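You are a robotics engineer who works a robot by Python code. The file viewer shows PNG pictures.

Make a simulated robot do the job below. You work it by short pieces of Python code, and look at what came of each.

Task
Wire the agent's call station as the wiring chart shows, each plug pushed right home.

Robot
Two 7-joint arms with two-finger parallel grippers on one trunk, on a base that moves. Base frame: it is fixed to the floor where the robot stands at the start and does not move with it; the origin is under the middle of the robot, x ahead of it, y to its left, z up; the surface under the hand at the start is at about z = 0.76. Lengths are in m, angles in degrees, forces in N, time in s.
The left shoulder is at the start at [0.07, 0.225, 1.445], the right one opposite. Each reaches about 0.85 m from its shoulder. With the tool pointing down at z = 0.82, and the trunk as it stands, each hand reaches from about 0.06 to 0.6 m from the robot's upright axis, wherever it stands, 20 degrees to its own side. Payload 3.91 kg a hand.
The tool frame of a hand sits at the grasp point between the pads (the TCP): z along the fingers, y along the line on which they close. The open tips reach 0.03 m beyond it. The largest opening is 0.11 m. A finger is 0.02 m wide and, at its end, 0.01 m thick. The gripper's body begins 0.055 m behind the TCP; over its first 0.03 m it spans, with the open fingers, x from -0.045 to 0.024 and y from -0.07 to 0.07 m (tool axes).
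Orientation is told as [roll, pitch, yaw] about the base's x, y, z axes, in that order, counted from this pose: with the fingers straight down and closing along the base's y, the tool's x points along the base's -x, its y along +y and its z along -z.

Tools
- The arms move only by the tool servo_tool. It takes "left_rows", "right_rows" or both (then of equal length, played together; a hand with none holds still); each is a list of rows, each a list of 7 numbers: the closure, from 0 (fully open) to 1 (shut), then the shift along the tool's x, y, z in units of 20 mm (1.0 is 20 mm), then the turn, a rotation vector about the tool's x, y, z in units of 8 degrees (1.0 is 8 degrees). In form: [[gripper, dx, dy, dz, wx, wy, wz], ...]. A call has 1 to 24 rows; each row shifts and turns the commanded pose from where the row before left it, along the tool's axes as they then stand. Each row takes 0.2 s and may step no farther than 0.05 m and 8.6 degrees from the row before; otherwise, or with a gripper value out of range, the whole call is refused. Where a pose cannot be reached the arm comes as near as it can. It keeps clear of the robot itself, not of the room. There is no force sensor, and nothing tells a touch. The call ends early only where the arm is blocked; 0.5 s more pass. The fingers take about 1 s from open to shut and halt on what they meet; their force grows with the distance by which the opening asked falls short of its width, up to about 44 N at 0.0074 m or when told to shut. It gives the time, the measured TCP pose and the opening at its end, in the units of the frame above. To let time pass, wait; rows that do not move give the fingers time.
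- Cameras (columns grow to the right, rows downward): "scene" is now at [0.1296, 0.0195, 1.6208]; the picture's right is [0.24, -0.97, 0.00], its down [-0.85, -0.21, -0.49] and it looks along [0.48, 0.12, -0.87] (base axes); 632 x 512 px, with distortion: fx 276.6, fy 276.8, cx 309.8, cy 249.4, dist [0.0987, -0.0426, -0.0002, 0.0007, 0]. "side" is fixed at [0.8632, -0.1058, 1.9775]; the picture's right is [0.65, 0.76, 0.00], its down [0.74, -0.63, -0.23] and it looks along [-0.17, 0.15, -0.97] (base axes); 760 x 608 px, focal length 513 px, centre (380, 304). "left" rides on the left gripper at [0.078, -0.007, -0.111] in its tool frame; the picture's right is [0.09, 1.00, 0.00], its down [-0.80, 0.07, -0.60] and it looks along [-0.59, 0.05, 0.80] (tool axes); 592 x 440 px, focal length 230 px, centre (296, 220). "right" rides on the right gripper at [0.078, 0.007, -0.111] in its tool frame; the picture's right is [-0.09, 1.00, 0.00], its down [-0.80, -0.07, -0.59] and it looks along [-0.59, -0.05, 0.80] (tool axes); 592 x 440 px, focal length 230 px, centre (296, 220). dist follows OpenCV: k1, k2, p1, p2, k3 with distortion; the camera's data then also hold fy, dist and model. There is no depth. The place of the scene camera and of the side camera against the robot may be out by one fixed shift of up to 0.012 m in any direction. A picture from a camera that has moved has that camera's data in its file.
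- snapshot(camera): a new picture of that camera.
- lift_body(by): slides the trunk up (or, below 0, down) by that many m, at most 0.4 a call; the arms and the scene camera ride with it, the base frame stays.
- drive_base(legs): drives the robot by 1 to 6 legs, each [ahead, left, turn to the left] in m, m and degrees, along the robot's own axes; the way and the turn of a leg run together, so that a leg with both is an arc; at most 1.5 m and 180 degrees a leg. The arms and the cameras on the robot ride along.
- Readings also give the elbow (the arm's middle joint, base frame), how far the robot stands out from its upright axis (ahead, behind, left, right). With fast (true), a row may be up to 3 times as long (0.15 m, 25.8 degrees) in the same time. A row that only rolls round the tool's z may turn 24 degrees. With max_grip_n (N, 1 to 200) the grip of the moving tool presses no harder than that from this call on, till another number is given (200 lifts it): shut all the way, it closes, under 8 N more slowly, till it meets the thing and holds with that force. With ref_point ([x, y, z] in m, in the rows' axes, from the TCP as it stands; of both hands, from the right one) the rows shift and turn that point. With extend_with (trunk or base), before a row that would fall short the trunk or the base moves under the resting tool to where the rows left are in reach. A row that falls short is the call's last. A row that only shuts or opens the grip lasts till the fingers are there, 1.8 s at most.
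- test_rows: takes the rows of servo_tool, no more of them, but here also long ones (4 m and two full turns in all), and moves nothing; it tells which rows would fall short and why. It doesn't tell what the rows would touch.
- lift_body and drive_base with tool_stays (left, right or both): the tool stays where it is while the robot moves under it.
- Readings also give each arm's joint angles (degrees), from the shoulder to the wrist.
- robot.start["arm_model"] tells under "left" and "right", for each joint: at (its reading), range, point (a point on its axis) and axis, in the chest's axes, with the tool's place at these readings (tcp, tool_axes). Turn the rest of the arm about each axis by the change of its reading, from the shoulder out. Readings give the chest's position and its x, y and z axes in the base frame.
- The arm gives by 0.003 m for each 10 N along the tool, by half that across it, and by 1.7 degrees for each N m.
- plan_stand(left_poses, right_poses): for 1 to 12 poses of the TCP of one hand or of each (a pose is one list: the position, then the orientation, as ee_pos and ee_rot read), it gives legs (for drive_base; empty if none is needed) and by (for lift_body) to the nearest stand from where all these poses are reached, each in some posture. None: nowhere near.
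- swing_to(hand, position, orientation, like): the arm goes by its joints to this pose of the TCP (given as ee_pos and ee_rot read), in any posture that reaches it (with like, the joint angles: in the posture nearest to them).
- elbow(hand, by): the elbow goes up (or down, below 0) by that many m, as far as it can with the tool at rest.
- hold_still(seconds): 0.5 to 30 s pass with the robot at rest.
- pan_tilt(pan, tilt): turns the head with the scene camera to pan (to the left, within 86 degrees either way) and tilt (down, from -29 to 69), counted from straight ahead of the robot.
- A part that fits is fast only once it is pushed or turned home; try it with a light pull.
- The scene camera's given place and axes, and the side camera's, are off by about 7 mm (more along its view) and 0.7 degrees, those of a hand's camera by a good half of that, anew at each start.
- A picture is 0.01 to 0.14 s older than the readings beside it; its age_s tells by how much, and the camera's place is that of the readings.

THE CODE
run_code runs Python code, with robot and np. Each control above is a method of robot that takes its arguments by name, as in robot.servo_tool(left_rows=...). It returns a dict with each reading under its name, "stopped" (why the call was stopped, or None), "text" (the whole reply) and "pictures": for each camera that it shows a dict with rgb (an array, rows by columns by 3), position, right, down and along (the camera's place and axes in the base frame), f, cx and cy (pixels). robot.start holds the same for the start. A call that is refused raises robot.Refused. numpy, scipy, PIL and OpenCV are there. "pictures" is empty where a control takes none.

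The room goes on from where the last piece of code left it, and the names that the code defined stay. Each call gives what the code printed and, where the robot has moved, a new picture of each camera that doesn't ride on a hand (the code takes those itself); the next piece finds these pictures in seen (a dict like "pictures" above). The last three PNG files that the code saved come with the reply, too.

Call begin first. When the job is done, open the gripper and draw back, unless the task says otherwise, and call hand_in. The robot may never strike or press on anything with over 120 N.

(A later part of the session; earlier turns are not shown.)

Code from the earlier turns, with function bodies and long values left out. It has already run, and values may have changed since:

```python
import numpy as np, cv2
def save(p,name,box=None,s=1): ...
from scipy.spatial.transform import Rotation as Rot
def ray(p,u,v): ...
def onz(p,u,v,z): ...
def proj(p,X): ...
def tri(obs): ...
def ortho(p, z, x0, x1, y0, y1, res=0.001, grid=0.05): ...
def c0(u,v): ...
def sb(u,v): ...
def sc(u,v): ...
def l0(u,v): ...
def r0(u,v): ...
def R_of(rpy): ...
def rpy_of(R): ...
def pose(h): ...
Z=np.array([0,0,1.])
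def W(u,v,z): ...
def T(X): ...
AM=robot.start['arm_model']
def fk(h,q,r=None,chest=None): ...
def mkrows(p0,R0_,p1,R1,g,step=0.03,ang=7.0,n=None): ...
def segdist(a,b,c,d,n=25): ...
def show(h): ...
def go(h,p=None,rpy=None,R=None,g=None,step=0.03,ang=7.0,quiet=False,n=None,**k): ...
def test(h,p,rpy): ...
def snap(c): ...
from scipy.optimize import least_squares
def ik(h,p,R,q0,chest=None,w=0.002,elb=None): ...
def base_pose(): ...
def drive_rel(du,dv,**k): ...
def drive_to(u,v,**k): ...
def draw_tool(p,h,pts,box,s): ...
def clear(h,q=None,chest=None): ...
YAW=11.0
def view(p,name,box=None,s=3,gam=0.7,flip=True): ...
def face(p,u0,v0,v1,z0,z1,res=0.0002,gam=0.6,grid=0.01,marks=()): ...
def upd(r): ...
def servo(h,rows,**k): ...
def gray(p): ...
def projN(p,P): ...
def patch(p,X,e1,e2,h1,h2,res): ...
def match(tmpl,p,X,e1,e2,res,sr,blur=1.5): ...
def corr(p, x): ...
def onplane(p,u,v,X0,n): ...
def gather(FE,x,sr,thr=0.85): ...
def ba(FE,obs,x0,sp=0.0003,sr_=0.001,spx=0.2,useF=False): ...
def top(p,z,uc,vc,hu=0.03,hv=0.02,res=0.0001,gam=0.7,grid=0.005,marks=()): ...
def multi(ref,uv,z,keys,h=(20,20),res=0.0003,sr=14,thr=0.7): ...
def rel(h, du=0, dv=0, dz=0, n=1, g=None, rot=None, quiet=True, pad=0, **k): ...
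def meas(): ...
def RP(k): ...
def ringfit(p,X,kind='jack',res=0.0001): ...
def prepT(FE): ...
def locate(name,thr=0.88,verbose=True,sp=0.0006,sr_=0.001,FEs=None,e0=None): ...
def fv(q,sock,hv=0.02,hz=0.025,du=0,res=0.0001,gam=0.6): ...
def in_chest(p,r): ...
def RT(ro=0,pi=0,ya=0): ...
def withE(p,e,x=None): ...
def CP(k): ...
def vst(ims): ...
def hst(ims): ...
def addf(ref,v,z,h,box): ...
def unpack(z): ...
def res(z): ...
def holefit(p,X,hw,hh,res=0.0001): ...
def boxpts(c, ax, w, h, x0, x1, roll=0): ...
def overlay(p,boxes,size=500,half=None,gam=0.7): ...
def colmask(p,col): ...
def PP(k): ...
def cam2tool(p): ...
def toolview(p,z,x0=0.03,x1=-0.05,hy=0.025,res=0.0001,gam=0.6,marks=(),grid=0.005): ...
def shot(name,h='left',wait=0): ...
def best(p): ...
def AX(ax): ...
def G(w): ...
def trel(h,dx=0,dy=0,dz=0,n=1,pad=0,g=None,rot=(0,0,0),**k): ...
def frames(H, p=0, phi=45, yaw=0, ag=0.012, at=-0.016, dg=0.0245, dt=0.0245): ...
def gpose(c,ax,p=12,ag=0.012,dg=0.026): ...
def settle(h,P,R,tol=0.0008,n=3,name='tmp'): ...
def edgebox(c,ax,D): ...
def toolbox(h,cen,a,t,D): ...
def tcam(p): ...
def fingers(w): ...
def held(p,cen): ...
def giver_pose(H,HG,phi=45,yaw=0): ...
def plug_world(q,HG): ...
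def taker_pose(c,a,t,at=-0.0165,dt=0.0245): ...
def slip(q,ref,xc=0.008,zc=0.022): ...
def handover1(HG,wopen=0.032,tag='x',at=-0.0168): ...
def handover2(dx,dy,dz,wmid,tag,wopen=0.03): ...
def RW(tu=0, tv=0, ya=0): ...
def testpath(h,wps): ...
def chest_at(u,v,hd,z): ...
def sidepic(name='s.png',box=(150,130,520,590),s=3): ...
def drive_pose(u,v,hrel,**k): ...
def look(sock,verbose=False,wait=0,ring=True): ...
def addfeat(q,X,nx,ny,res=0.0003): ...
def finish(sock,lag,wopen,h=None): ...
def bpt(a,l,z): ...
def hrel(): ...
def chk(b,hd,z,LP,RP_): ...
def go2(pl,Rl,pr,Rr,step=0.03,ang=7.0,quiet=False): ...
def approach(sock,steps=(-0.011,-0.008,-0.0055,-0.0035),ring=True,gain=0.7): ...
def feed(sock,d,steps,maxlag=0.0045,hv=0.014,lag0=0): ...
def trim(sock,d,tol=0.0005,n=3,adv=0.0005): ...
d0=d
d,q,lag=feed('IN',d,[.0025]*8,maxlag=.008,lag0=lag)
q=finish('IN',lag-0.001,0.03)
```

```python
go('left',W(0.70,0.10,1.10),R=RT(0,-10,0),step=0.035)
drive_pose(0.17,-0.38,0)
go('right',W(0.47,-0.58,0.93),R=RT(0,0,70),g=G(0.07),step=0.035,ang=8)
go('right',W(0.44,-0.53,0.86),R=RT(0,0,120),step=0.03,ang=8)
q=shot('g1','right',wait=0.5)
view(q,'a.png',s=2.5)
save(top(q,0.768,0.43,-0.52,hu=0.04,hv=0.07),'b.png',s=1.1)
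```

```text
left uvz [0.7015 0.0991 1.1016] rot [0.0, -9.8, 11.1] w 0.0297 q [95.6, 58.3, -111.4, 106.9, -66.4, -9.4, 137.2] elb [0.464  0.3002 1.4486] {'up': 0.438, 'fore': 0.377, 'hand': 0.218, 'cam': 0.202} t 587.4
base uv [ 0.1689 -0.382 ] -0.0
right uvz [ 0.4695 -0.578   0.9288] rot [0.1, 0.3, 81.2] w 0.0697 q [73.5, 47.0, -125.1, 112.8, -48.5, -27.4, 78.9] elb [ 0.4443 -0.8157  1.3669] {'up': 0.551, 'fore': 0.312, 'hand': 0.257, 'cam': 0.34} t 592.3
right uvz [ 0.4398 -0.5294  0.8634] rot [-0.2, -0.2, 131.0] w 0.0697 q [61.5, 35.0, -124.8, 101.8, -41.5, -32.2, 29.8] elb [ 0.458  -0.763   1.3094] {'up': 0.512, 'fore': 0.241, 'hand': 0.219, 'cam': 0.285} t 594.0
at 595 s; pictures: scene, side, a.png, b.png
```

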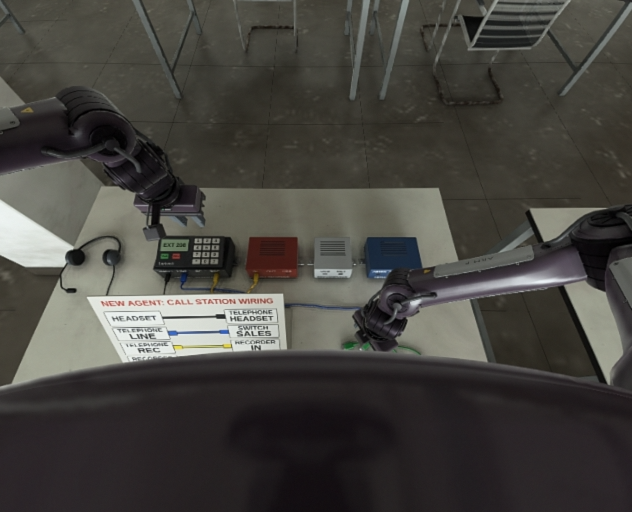

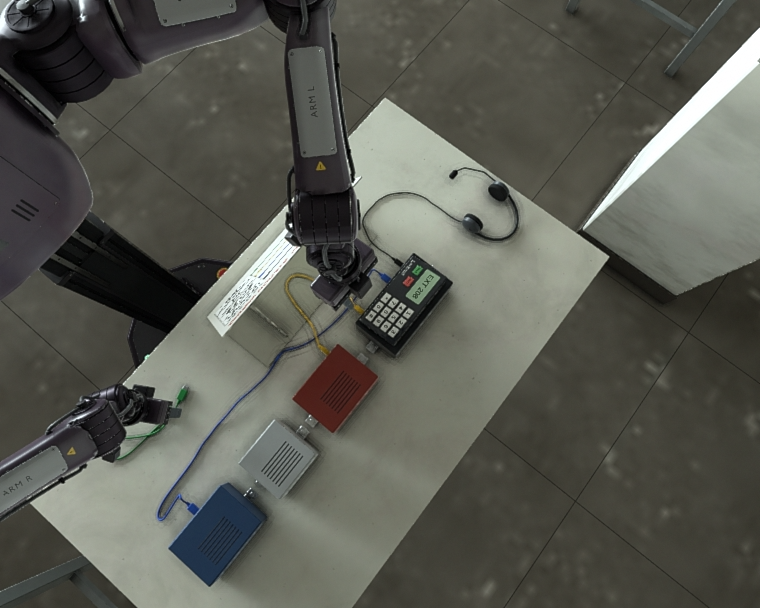

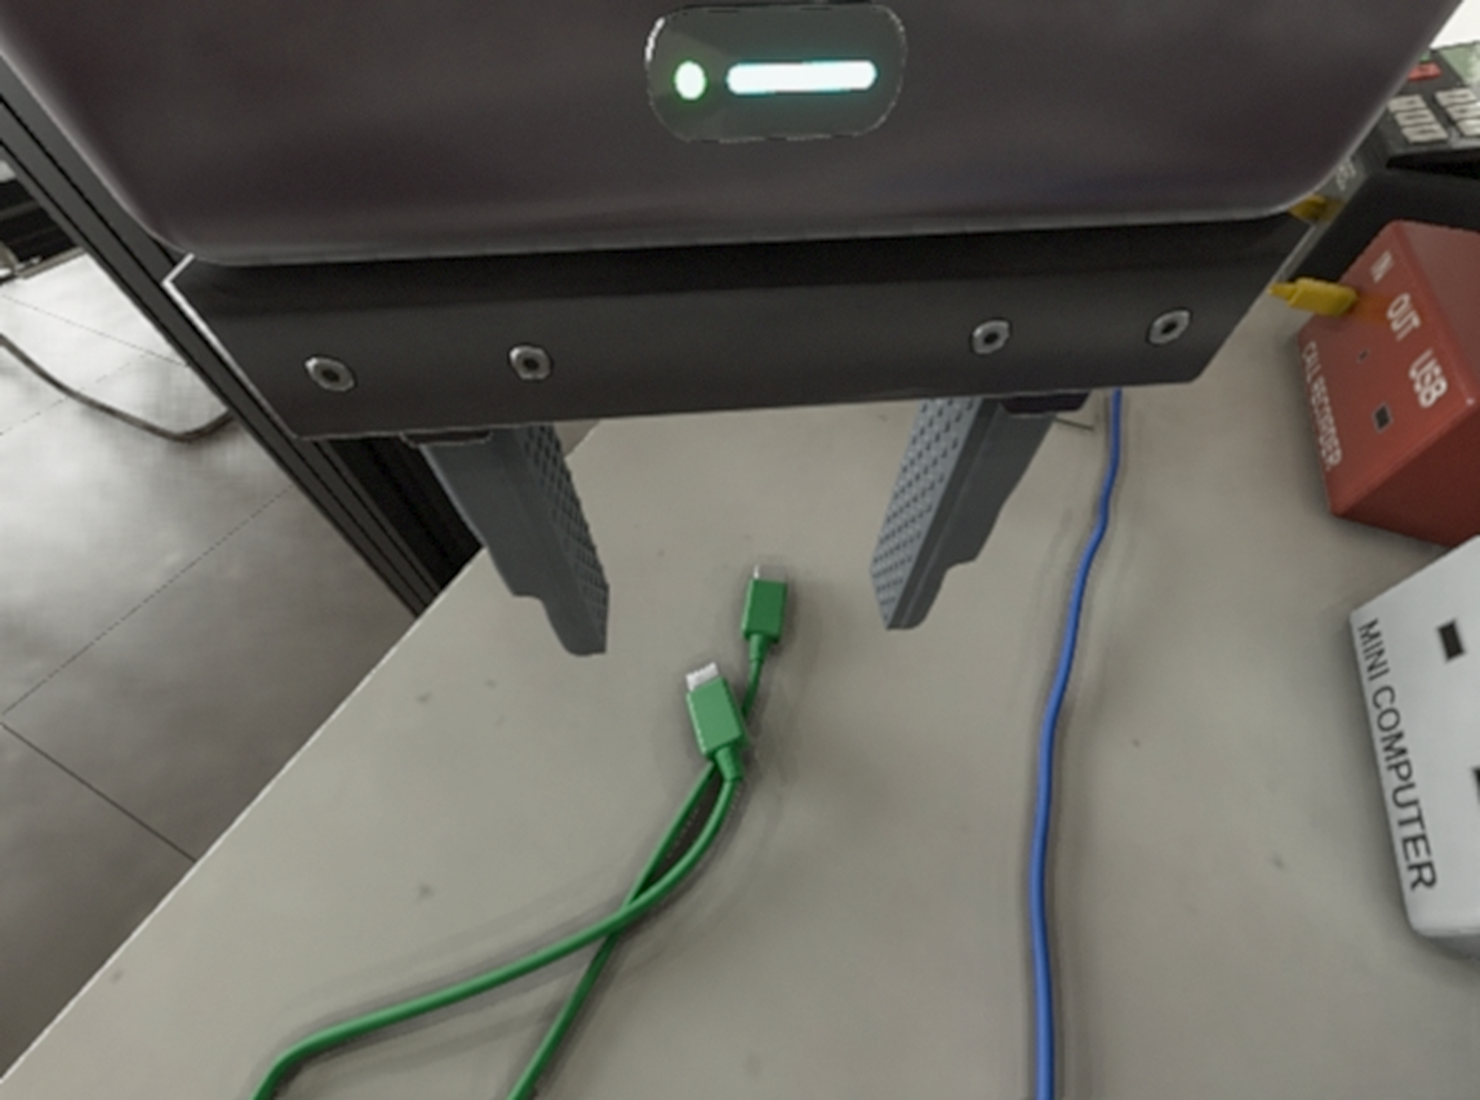

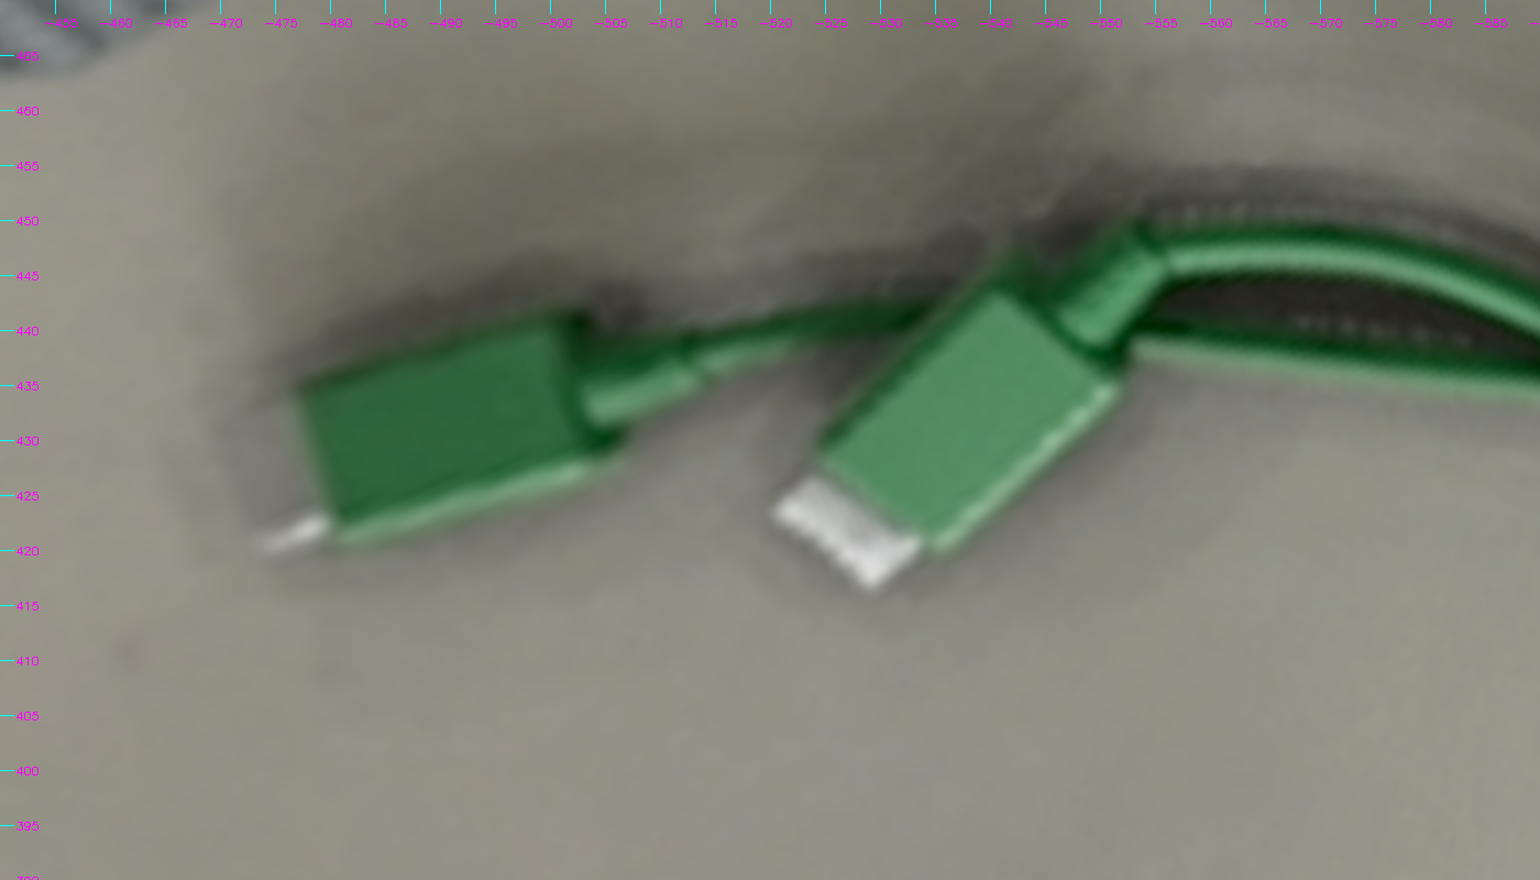

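```python
a,s=AX(107); c1=W(0.4275,-0.479,0.765)
Pg=c1-0.016*a; Pg[2]=0.825
go('right',Pg,R=RT(0,0,107),g=G(0.05),step=0.015)
q2=shot('g2','right',wait=0.5)
go('right',W(0.46,-0.50,0.83),R=RT(0,0,17),step=0.02,ang=8)
q3=shot('g3','right',wait=0.5)
def crop(q,X,half=30,size=700,gam=0.7):
    u,v=projN(q,X); s_=size/(2*half); M=np.array([[-s_,0,size/2+s_*u],[0,-s_,size/2+s_*v]])
    im=cv2.warpAffine(q['rgb'],M,(size,size),flags=cv2.INTER_CUBIC); return np.clip((im/255.)**gam*255,0,255).astype(np.uint8)
X=W(0.431,-0.49,0.765)
save(hst([crop(q2,X,35),crop(q3,X,35)]),'b.png')
view(q3,'a.png',s=2.5)
```

```text
right uvz [ 0.4318 -0.4949  0.8222] rot [-0.1, 0.2, 118.0] w 0.0497 q [52.8, 27.9, -120.1, 91.9, -41.0, -34.2, 40.9] elb [ 0.4519 -0.7305  1.2689] {'up': 0.469, 'fore': 0.197, 'hand': 0.188, 'cam': 0.269} t 595.7
right uvz [ 0.4612 -0.5019  0.832 ] rot [0.3, 0.2, 28.0] w 0.0497 q [36.1, 35.1, -91.7, 89.7, -49.8, -40.9, 112.7] elb [ 0.3896 -0.7636  1.2288] {'up': 0.49, 'fore': 0.221, 'hand': 0.205, 'cam': 0.248} t 599.1
at 600 s; pictures: scene, side, b.png, a.png
```

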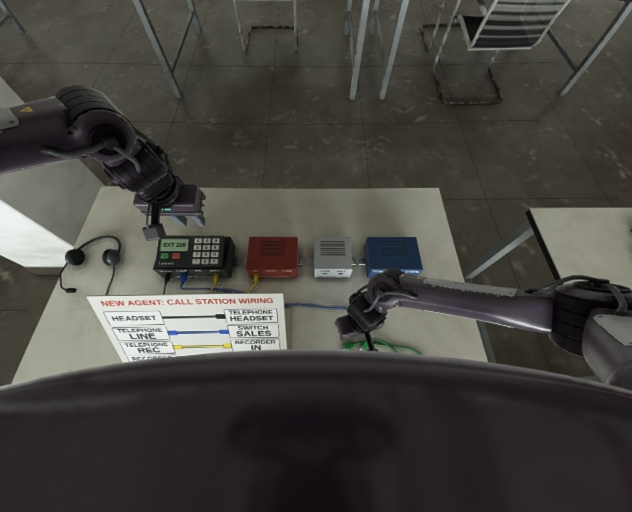

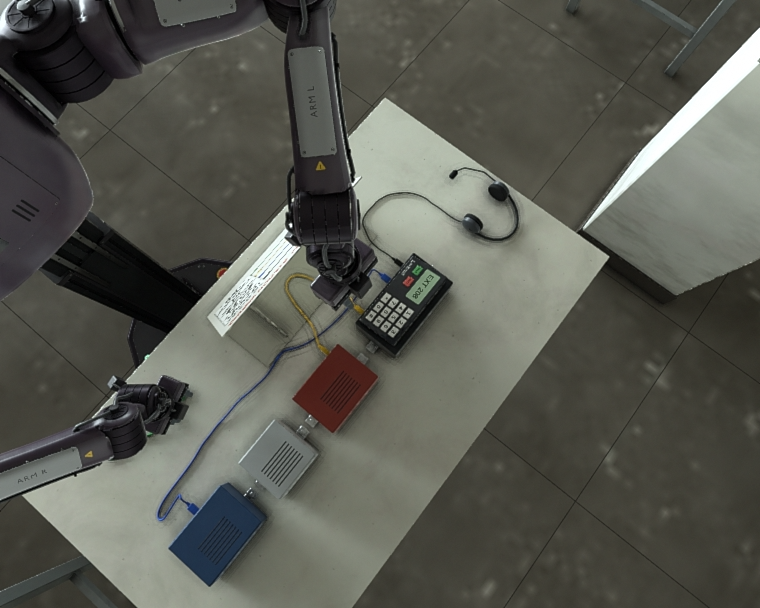

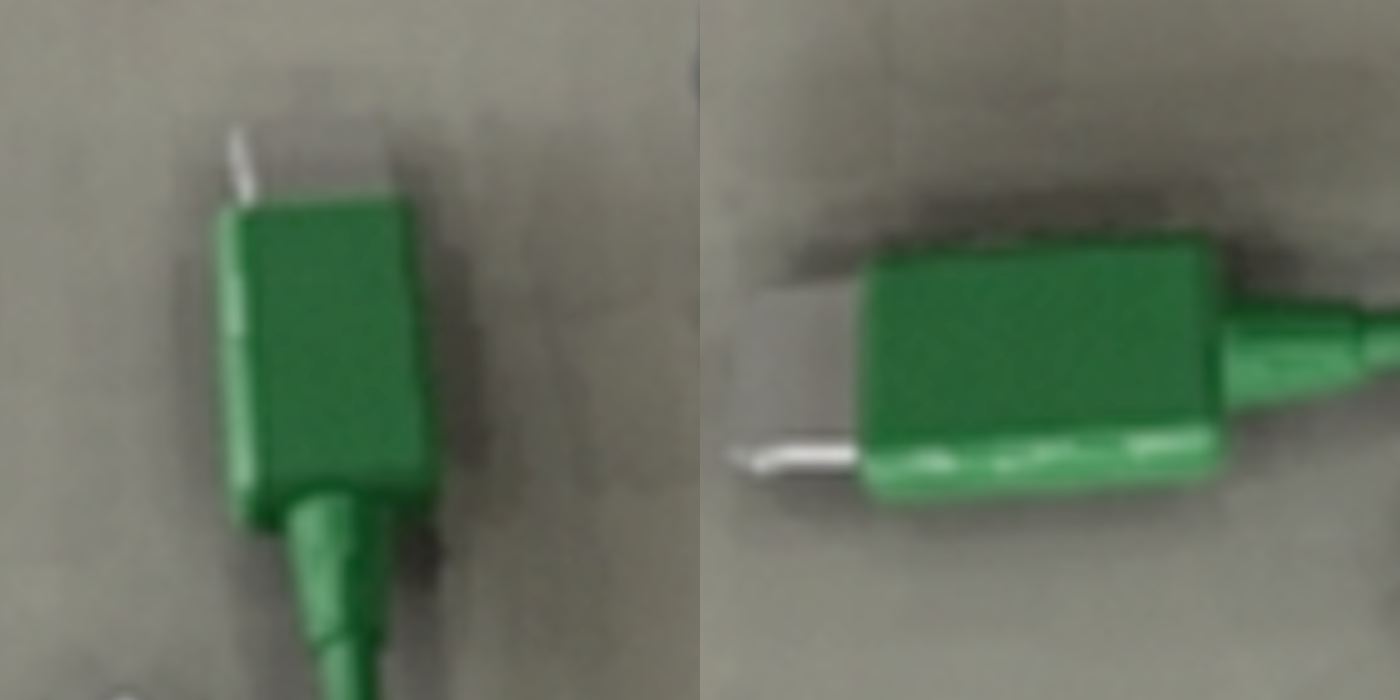

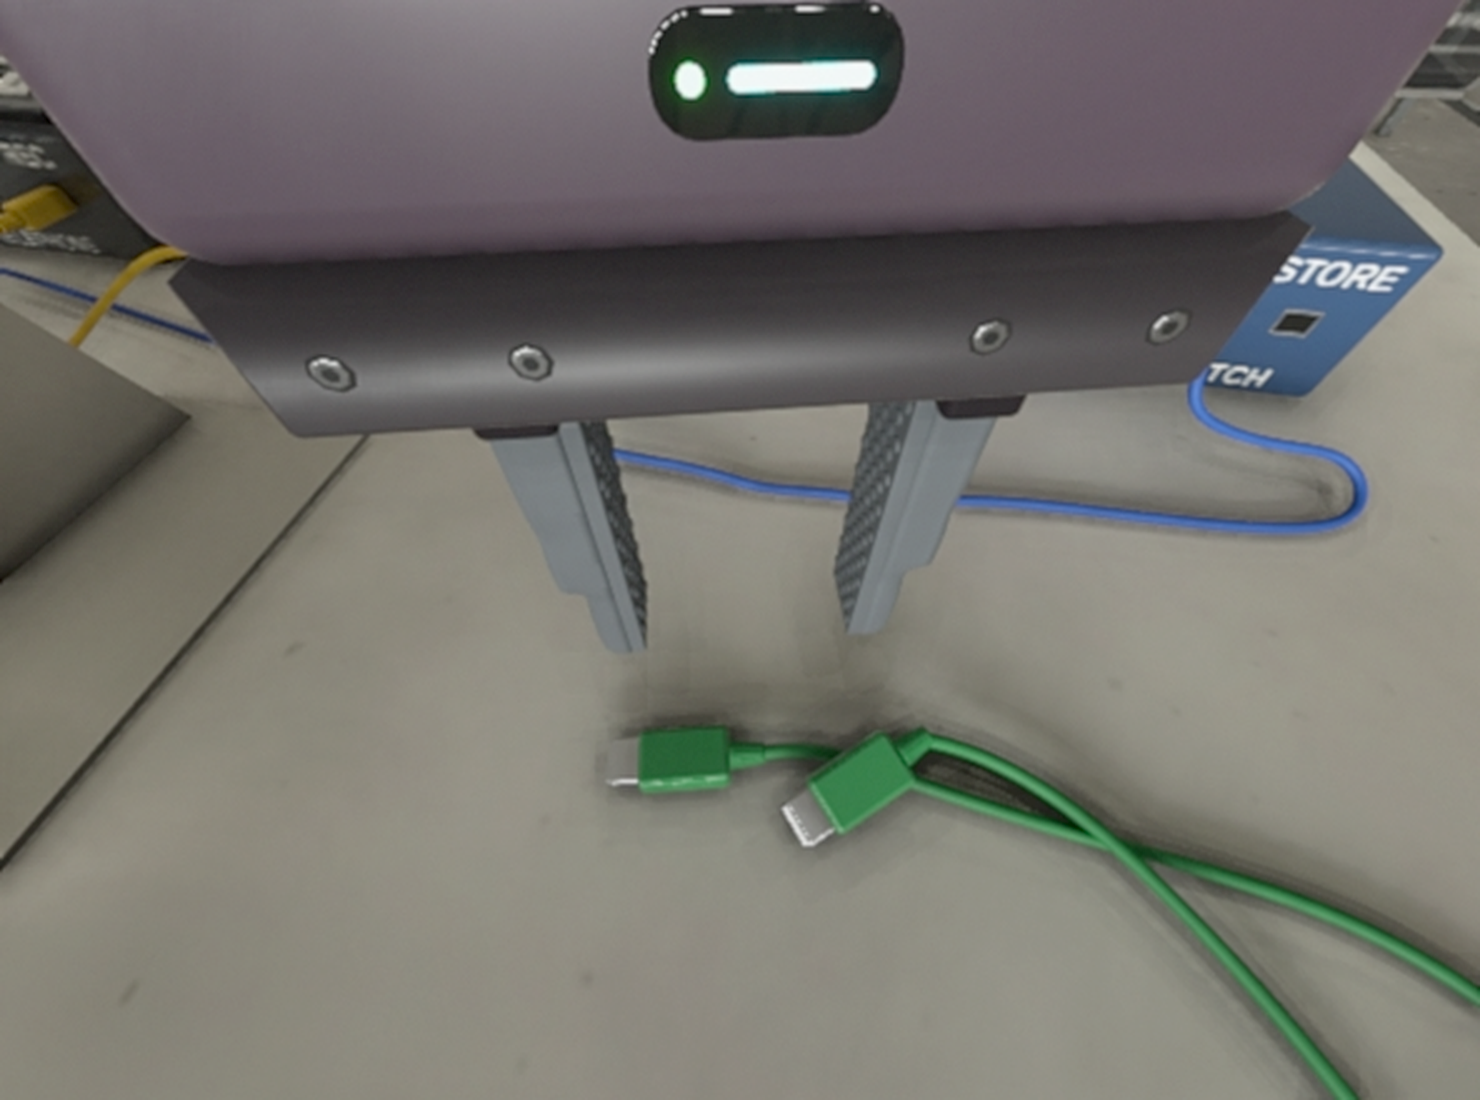

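```python
go('right',W(0.43,-0.50,0.83),R=RT(0,0,107),step=0.02,ang=8,quiet=True)
go('right',W(0.425,-0.505,0.825),R=RT(0,0,190),step=0.02,ang=8)
q4=shot('g4','right',wait=0.5)
from scipy.spatial import ConvexHull
def plugR(hd,pi,ro):
    # columns: nose direction, left, up; pi>0 nose up; ro>0 left side up
    return Rot.from_euler('z',YAW+hd,degrees=True).as_matrix()@Rot.from_euler('y',-pi,degrees=True).as_matrix()@Rot.from_euler('x',ro,degrees=True).as_matrix()
SPH=np.array([[np.cos(a)*np.cos(b),np.sin(a)*np.cos(b),np.sin(b)] for a in np.linspace(0,2*np.pi,16,endpoint=False) for b in np.linspace(-np.pi/2,np.pi/2,9)])
def rbox(L,Wd,H,r):
    C=np.array([[x,y,z] for x in (-L+r,-r) for y in (-Wd/2+r,Wd/2-r) for z in (-H/2+r,H/2-r)]); return (C[:,None]+r*SPH[None]).reshape(-1,3)
def sdh(q,P,px):
    u,v=projN(q,P); e=ConvexHull(np.stack([u,v],1)).equations; return (px@e[:,:2].T+e[:,2]).max(1)
def greenness(rgb):
    f=rgb.astype(float)+4; return np.clip((f[...,1]-f[...,0])/(f[...,1]+f[...,0]),0,1)
def edgepts(q,X0,R0,L=0.024,lev=0.2):
    u,v=projN(q,X0-R0[:,0]*L/2); x0,y0=int(u)-45,int(v)-45
    g=cv2.resize(greenness(q['rgb'])[y0:y0+90,x0:x0+90].astype(np.float32),None,fx=8,fy=8,interpolation=cv2.INTER_CUBIC)
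    cs,_=cv2.findContours((g>lev).astype(np.uint8),cv2.RETR_LIST,cv2.CHAIN_APPROX_NONE)
    p=np.vstack([c[:,0] for c in cs]).astype(float)[::4]; return (p+0.5)/8-0.5+[x0,y0]
def fitplug(qs,c0,ang0,dims0=(0.0245,0.016,0.008,0.001),fixd=False,verbose=True):
    x=np.r_[c0*1000,ang0,np.array(dims0)*1000,np.zeros(2*len(qs))]; EP=[edgepts(q,c0,plugR(*ang0)) for q in qs]
    th=np.linspace(0,2*np.pi,16); boot=np.vstack([np.c_[np.full(16,-0.0245),0.0042*np.cos(th),0.0042*np.sin(th)],np.c_[np.full(16,-0.06),0.004*np.cos(th),0.004*np.sin(th)]])
    for it,gate in enumerate((5,2.5,1.2)):
        R=plugR(*x[3:6]); sel=[]
        for i,(q,p) in enumerate(zip(qs,EP)):
            pp=p+x[10+2*i:12+2*i]; d=sdh(q,x[:3]/1000+rbox(*x[6:10]/1000)@R.T,pp); db=sdh(q,x[:3]/1000+boot@R.T,pp); sel.append(p[(abs(d)<gate)&(db>1.0)])
        def res(x):
            R=plugR(*x[3:6]); P=x[:3]/1000+rbox(*x[6:10]/1000)@R.T
            return np.r_[np.concatenate([sdh(q,P,p+x[10+2*i:12+2*i])/0.3/np.sqrt(3) for i,(q,p) in enumerate(zip(qs,sel))]),x[10:]/0.7,(x[6:10]-np.array(dims0)*1000)/(0.02 if fixd else np.array([2,2,2,0.3]))]
        s=least_squares(res,x,loss='soft_l1',diff_step=None,x_scale=1.0); x=s.x
    sd=np.sqrt(np.diag(np.linalg.inv(s.jac.T@s.jac)))
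    if verbose: print('c',T(x[:3]).round(1),'hd,pi,ro',x[3:6].round(1),'dims',x[6:10].round(2),'off',x[10:].round(1),'\n sd',sd[:10].round(2),'rms %.2f'%(np.sqrt((s.fun**2).mean())*0.3*np.sqrt(3)),[len(p) for p in sel])
    return x
def plugboxes(x,nose=(0.012,0.012,0.0045)):
    R=plugR(*x[3:6]); c=x[:3]/1000; L,Wd,H=x[6:9]/1000
    f=lambda x0,x1,w,h: np.array([c+R@np.array([xx,y*w/2,z*h/2]) for xx in (x0,x1) for y in (-1,1) for z in (-1,1)])
    return [f(-L,0,Wd,H),f(0,*nose)]
qs=[CP('g1'),q2,q3,q4]
x1=fitplug(qs,W(0.4285,-0.479,0.766),(107,0,15))
save(hst([overlay(q,plugboxes(x1),size=400)[::-1,::-1] for q in qs]),'b.png')
view(q4,'a.png',s=2)
```

```text
right uvz [ 0.4242 -0.5049  0.8255] rot [0.1, 0.3, -158.7] w 0.0497 q [56.5, 27.6, -126.2, 94.4, -38.1, -33.2, -39.4] elb [ 0.4605 -0.7308  1.2763] {'up': 0.474, 'fore': 0.207, 'hand': 0.197, 'cam': 0.18} t 605.0
c [ 425.3 -477.9  762.5] hd,pi,ro [106.    0.6   9.7] dims [25.27 14.74 11.34  2.13] off [ 2.1  0.8  0.6  0.4 -0.1 -2.9 -2.   2.9] 
 sd [0.53 0.65 1.72 0.18 0.61 0.61 0.24 0.16 0.35 0.2 ] rms 0.32 [122, 173, 199, 177]
at 605 s; pictures: scene, side, b.png, a.png
```

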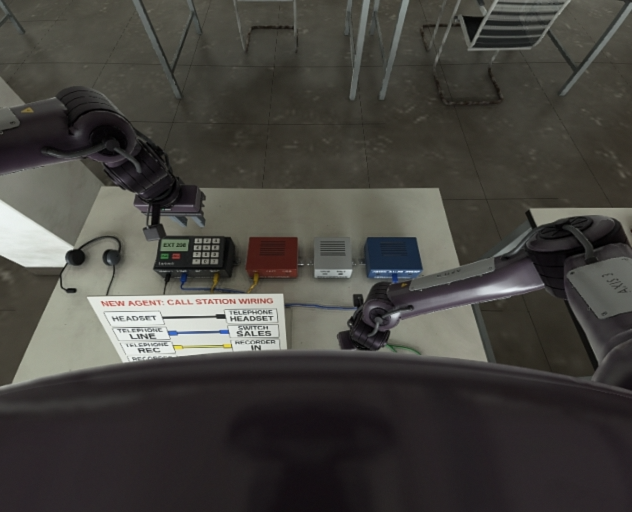

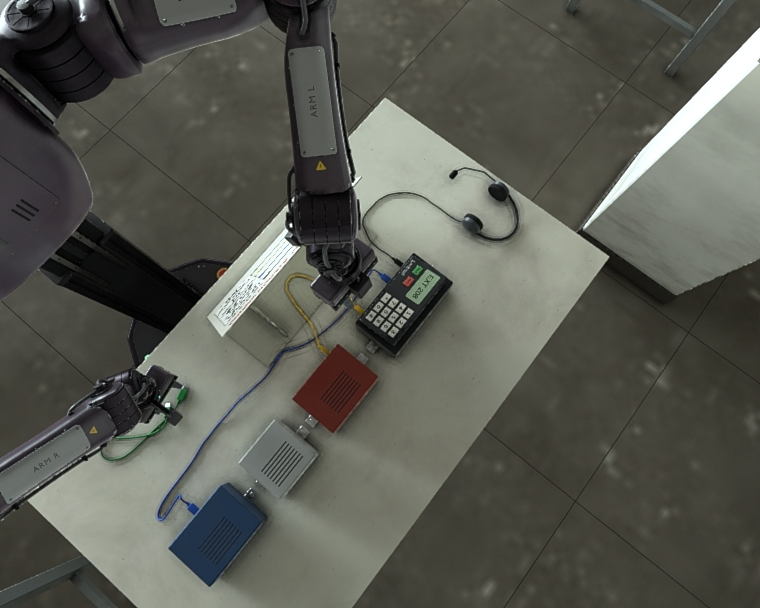

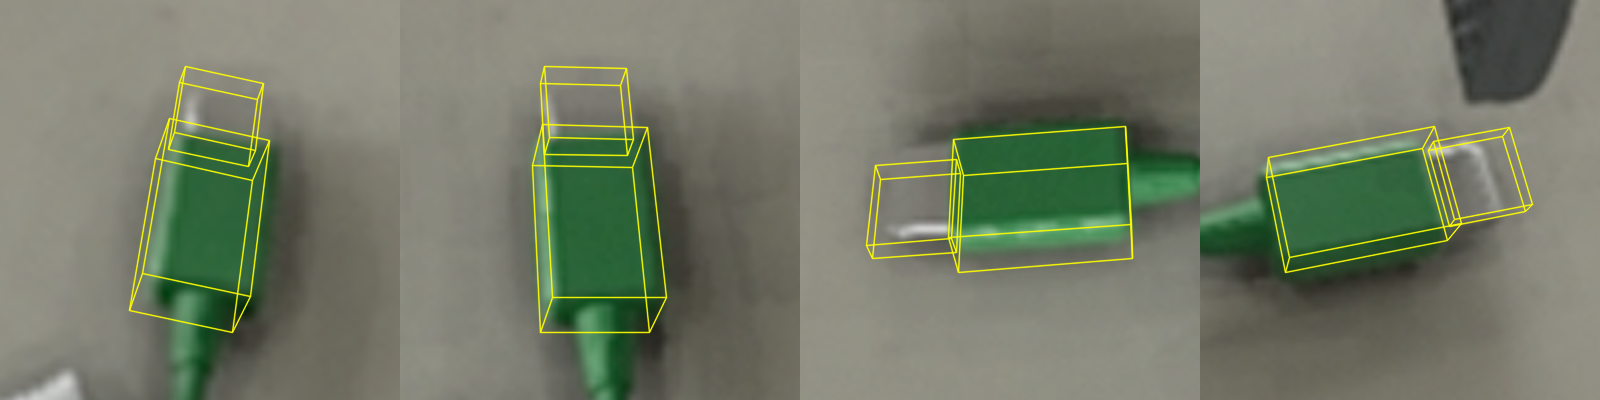

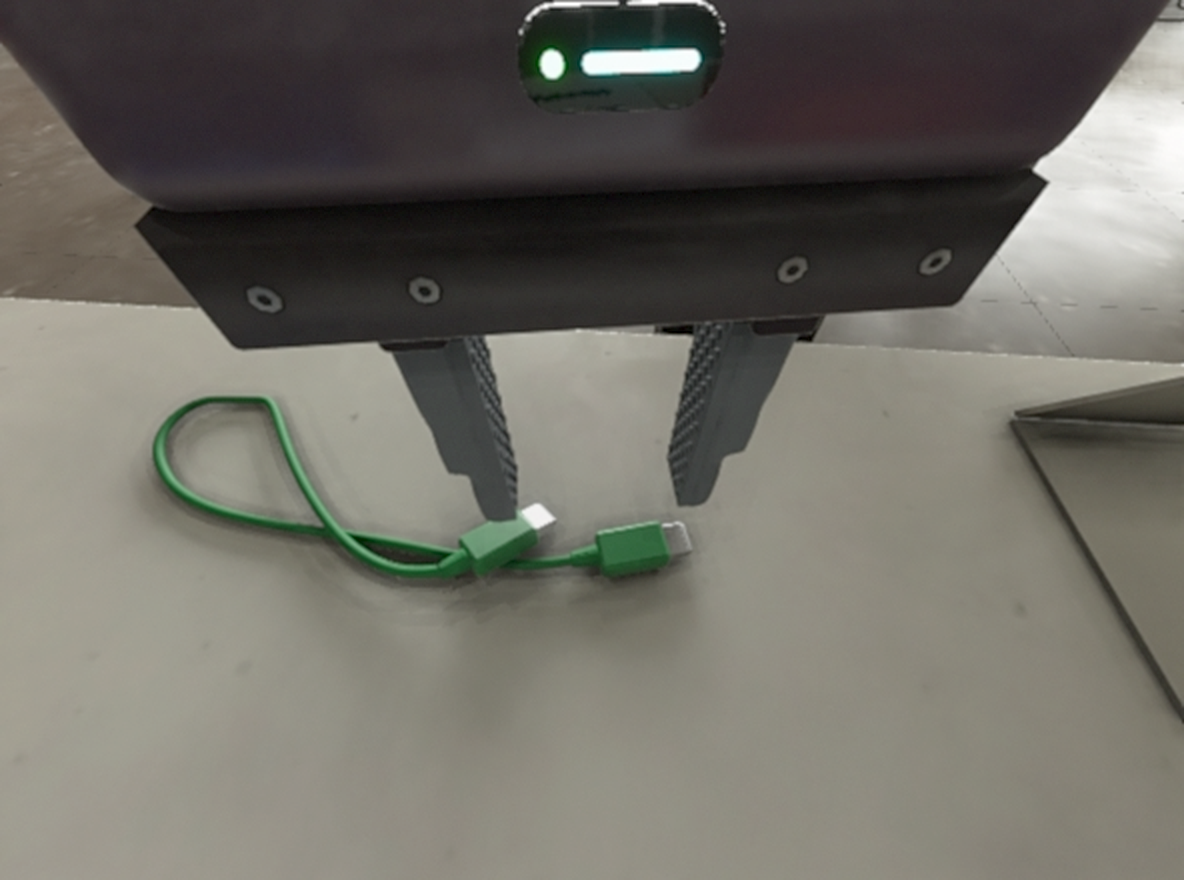

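```python
X=W(0.431,-0.489,0.767); CRP={}
def crop2(q,X,key,half=30,size=720,gam=0.7):
    im=crop(q,X,half,size,gam).copy(); u,v=projN(q,X); CRP[key]=(q,float(u),float(v),size/(2*half),size)
    for g in range(0,size,100):
        cv2.line(im,(g,0),(g,10),(255,0,255),1); cv2.putText(im,str(g),(g+2,22),0,0.4,(255,0,255),1); cv2.line(im,(0,g),(10,g),(255,0,255),1); cv2.putText(im,str(g),(12,g+4),0,0.4,(255,0,255),1)
    return im
def cpx(key,x,y):
    q,u,v,s_,size=CRP[key]; return (q,u-(x-size/2)/s_,v-(y-size/2)/s_)
save(crop2(q2,X,2),'a.png'); save(crop2(q3,X,3),'b.png'); save(crop2(q4,X,4),'c.png')
```

```text
at 605 s; pictures: a.png, b.png, c.png
```

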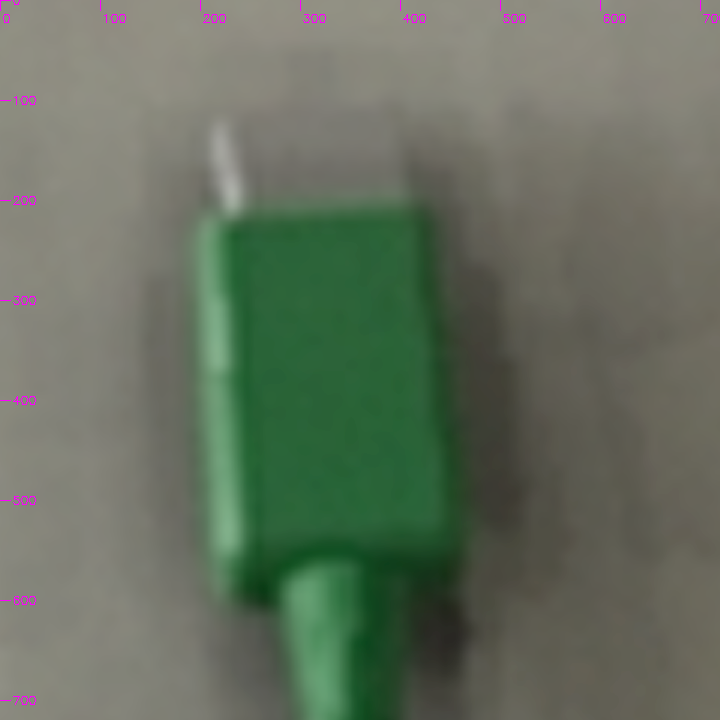

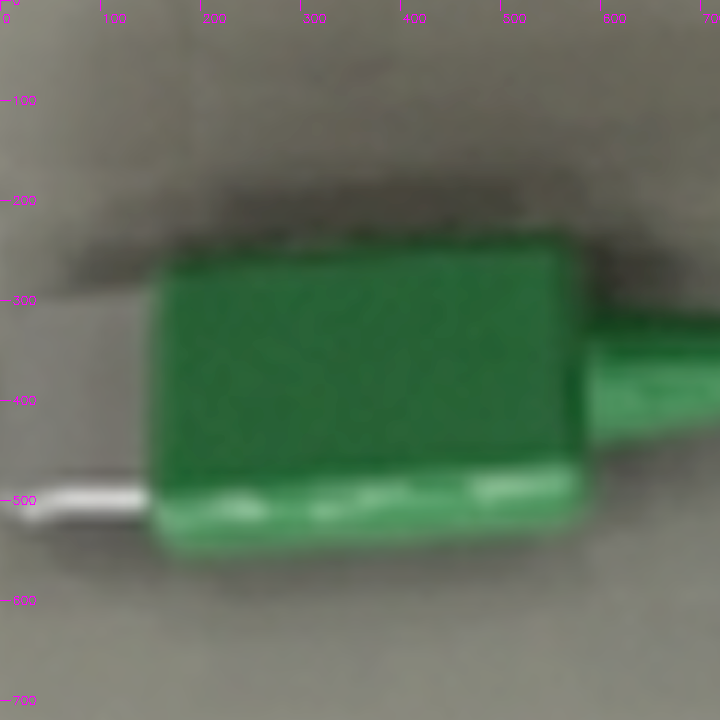

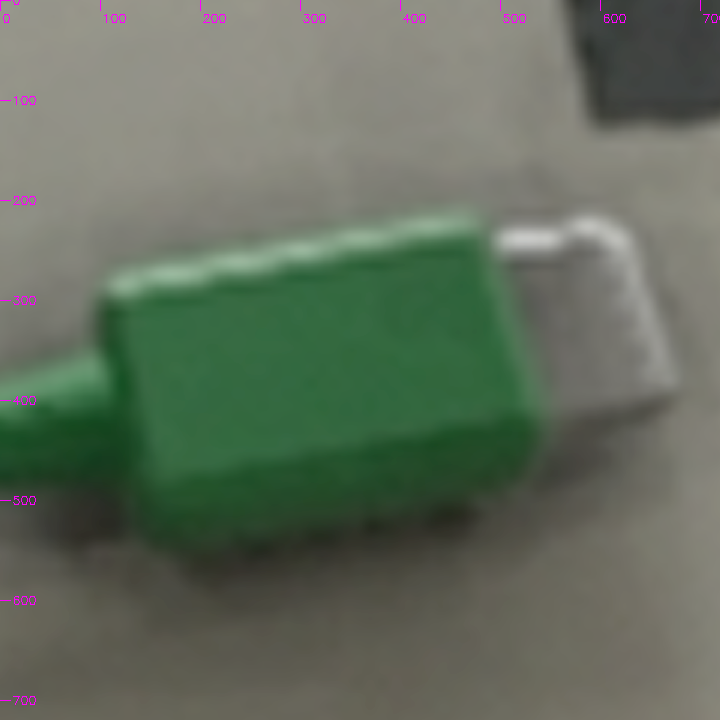

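```python
C={'FL':[(2,232,215),(3,155,487),(4,482,238)],'FR':[(2,425,205),(3,160,268),(4,535,412)],'RR':[(2,455,540),(3,570,245),(4,155,485)],'RL':[(2,252,550),(3,570,465),(4,120,300)]}
def corners(C):
    o={}
    for k,v in C.items():
        X,e=tri([cpx(*t) for t in v]); o[k]=X; print(k,(T(X)*1000).round(1),e)
    a=(o['FL']+o['FR']-o['RL']-o['RR'])/2; l=(o['FL']+o['RL']-o['FR']-o['RR'])/2
    ta,tl=T(a),T(l); print('len %.1f wid %.1f hd %.1f pitch %.1f roll %.1f'%(np.linalg.norm(a)*1000,np.linalg.norm(l)*1000,np.degrees(np.arctan2(ta[1],ta[0])),np.degrees(np.arcsin(ta[2]/np.linalg.norm(a))),np.degrees(np.arcsin(tl[2]/np.linalg.norm(l)))))
    return o
o=corners(C)
```

```text
FL [ 421.4 -480.4  767.1] [array([-0.9, -0.4]), array([-1.4, -0.6]), array([-1.5,  0.9])]
FR [ 433.4 -477.3  768. ] [array([-0.5,  0. ]), array([-1.7, -0.5]), array([-1.7,  0.5])]
RR [ 439.8 -500.3  767.7] [array([-0.8, -0.2]), array([-0.7, -0.4]), array([-0.9,  0.6])]
RL [ 427.6 -503.1  766.7] [array([-0.7, -0.3]), array([-1. , -0.4]), array([-1.1,  0.6])]
len 23.7 wid 12.5 hd 105.4 pitch 0.8 roll -4.3
at 605 s; pictures: none, as the robot has not moved
```

```python
a,s=AX(105.5); cF=(o['FL']+o['FR'])/2+0.0005*a
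Pg=cF-0.0165*a-0.0007*s; Pg[2]=0.808
go('right',Pg+0.02*Z,R=RT(0,0,105.5),g=G(0.030),step=0.02,ang=8)
go('right',Pg,R=RT(0,0,105.5),step=0.01)
q=settle('right',Pg,RT(0,0,105.5),n=2,name='g5')
P,R=best(q); zt=P[2]-0.768
save(hst([toolview(q,zt,hy=0.022),toolview(q,zt+0.004,hy=0.022)]),'b.png',s=1.4); print(zt)
```

```text
right uvz [ 0.4333 -0.4953  0.8284] rot [0.1, 0.1, 115.9] w 0.0296 q [38.0, 34.5, -98.8, 92.4, -46.8, -42.3, 29.3] elb [ 0.397  -0.7608  1.2318] {'up': 0.486, 'fore': 0.211, 'hand': 0.199, 'cam': 0.27} t 608.0
right uvz [ 0.4321 -0.4926  0.8073] rot [0.1, -0.3, 116.5] w 0.0296 q [37.0, 32.6, -100.1, 88.1, -42.8, -40.6, 25.8] elb [ 0.3964 -0.7515  1.2251] {'up': 0.476, 'fore': 0.207, 'hand': 0.2, 'cam': 0.274} t 608.9
  settle err mm [ 0.4 -1.4  0.9] deg [-0.26 -0.18  0.03]
  settle err mm [-0.1  1.4  0.2] deg [-0.29 -0.16  0.04]
  settle err mm [ 0.6  0.1 -0.5] deg [-0.4  -0.16  0.12]
0.04053365622590377
at 610 s; pictures: scene, side, b.png
```

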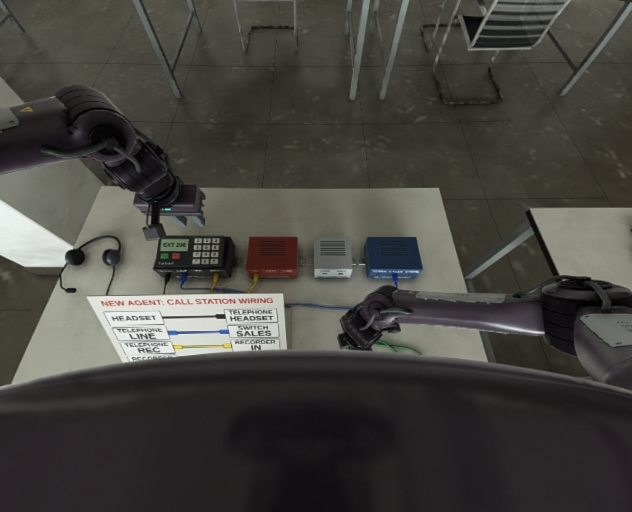

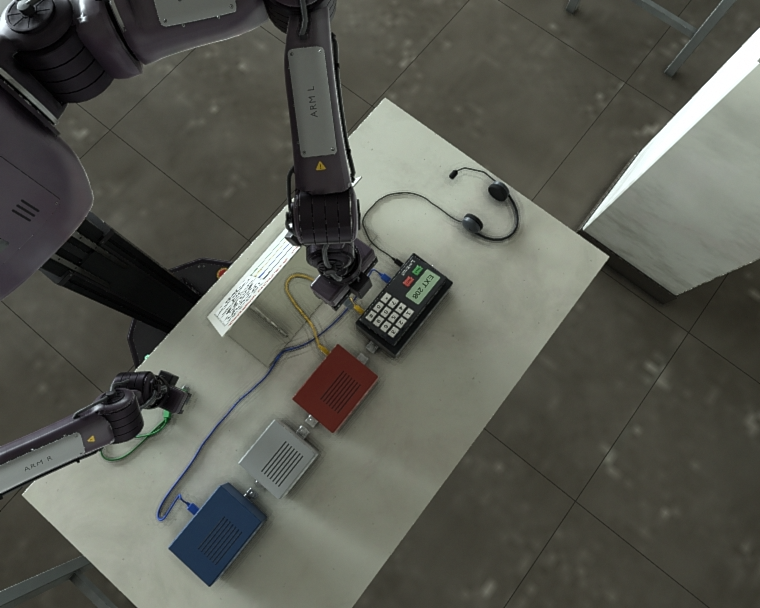

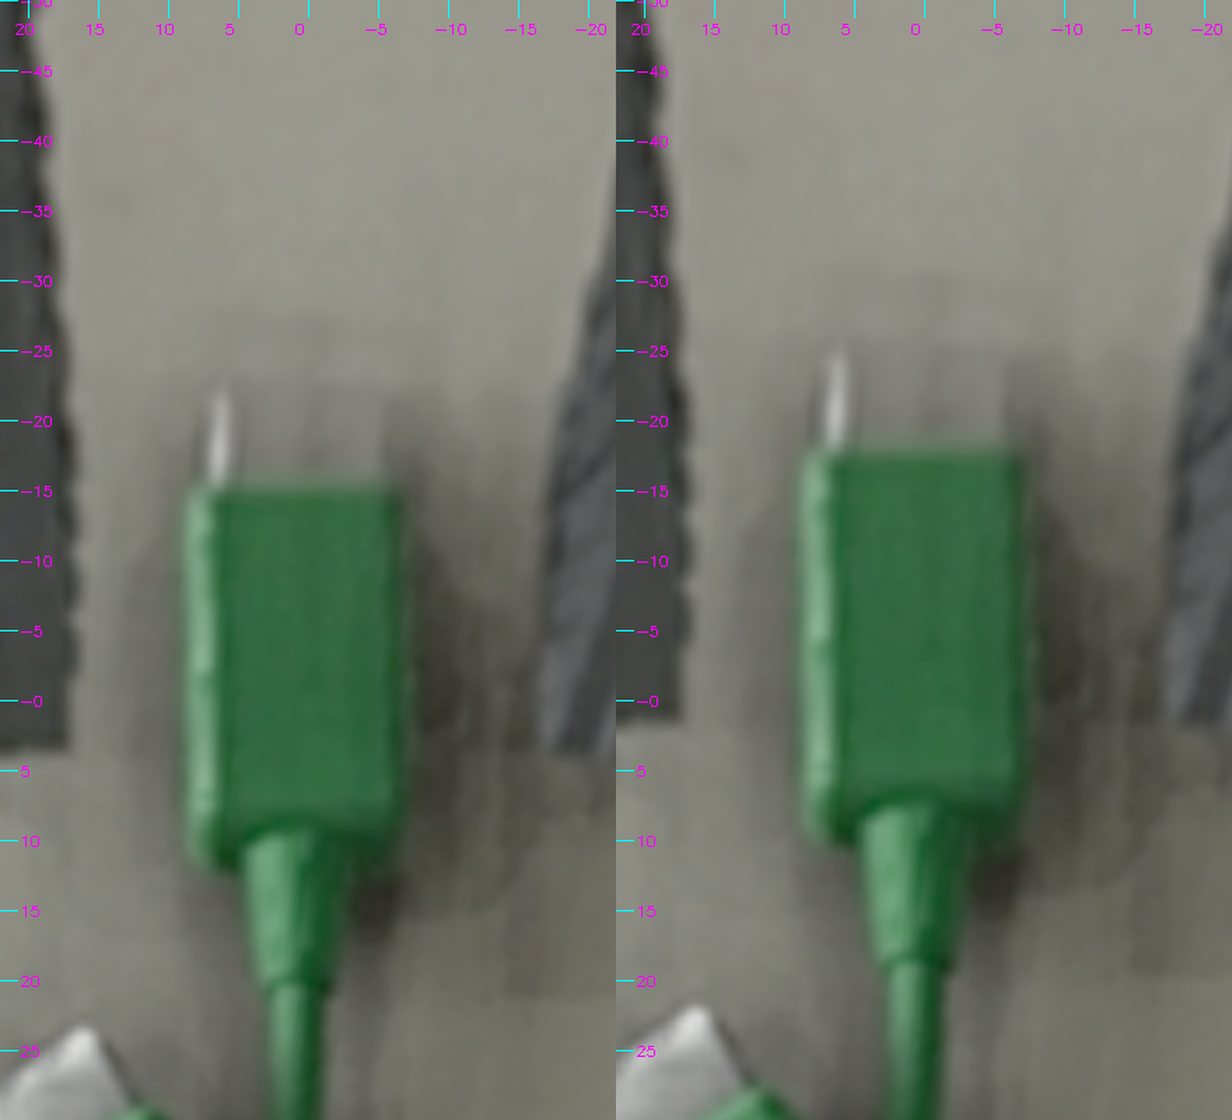

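```python
P,R=best(q); d=T(-0.0005*a)
rel('right',d[0],d[1],0.7913-P[2],n=5,pad=1,rot=(-0.3,-0.15,0),quiet=False)
q=shot('g6','right'); P,R=best(q); print(T(P),rpy_of(Rot.from_euler('z',-YAW,degrees=True).as_matrix()@R))
zt=P[2]-0.768
save(hst([toolview(q,zt,hy=0.022),toolview(q,zt+0.004,hy=0.022)]),'b.png',s=1.4); print(zt)
```

```text
right uvz [ 0.4322 -0.4932  0.7923] rot [-0.3, 0.3, 116.4] w 0.0296 q [36.1, 31.1, -101.0, 84.7, -40.1, -40.4, 23.8] elb [ 0.3939 -0.7441  1.2206] {'up': 0.469, 'fore': 0.206, 'hand': 0.203, 'cam': 0.281} t 611.4
[ 0.4322 -0.4937  0.7921] [ -0.2649   0.2637 105.5154]
0.024132487728194096
at 611 s; pictures: scene, side, b.png
```

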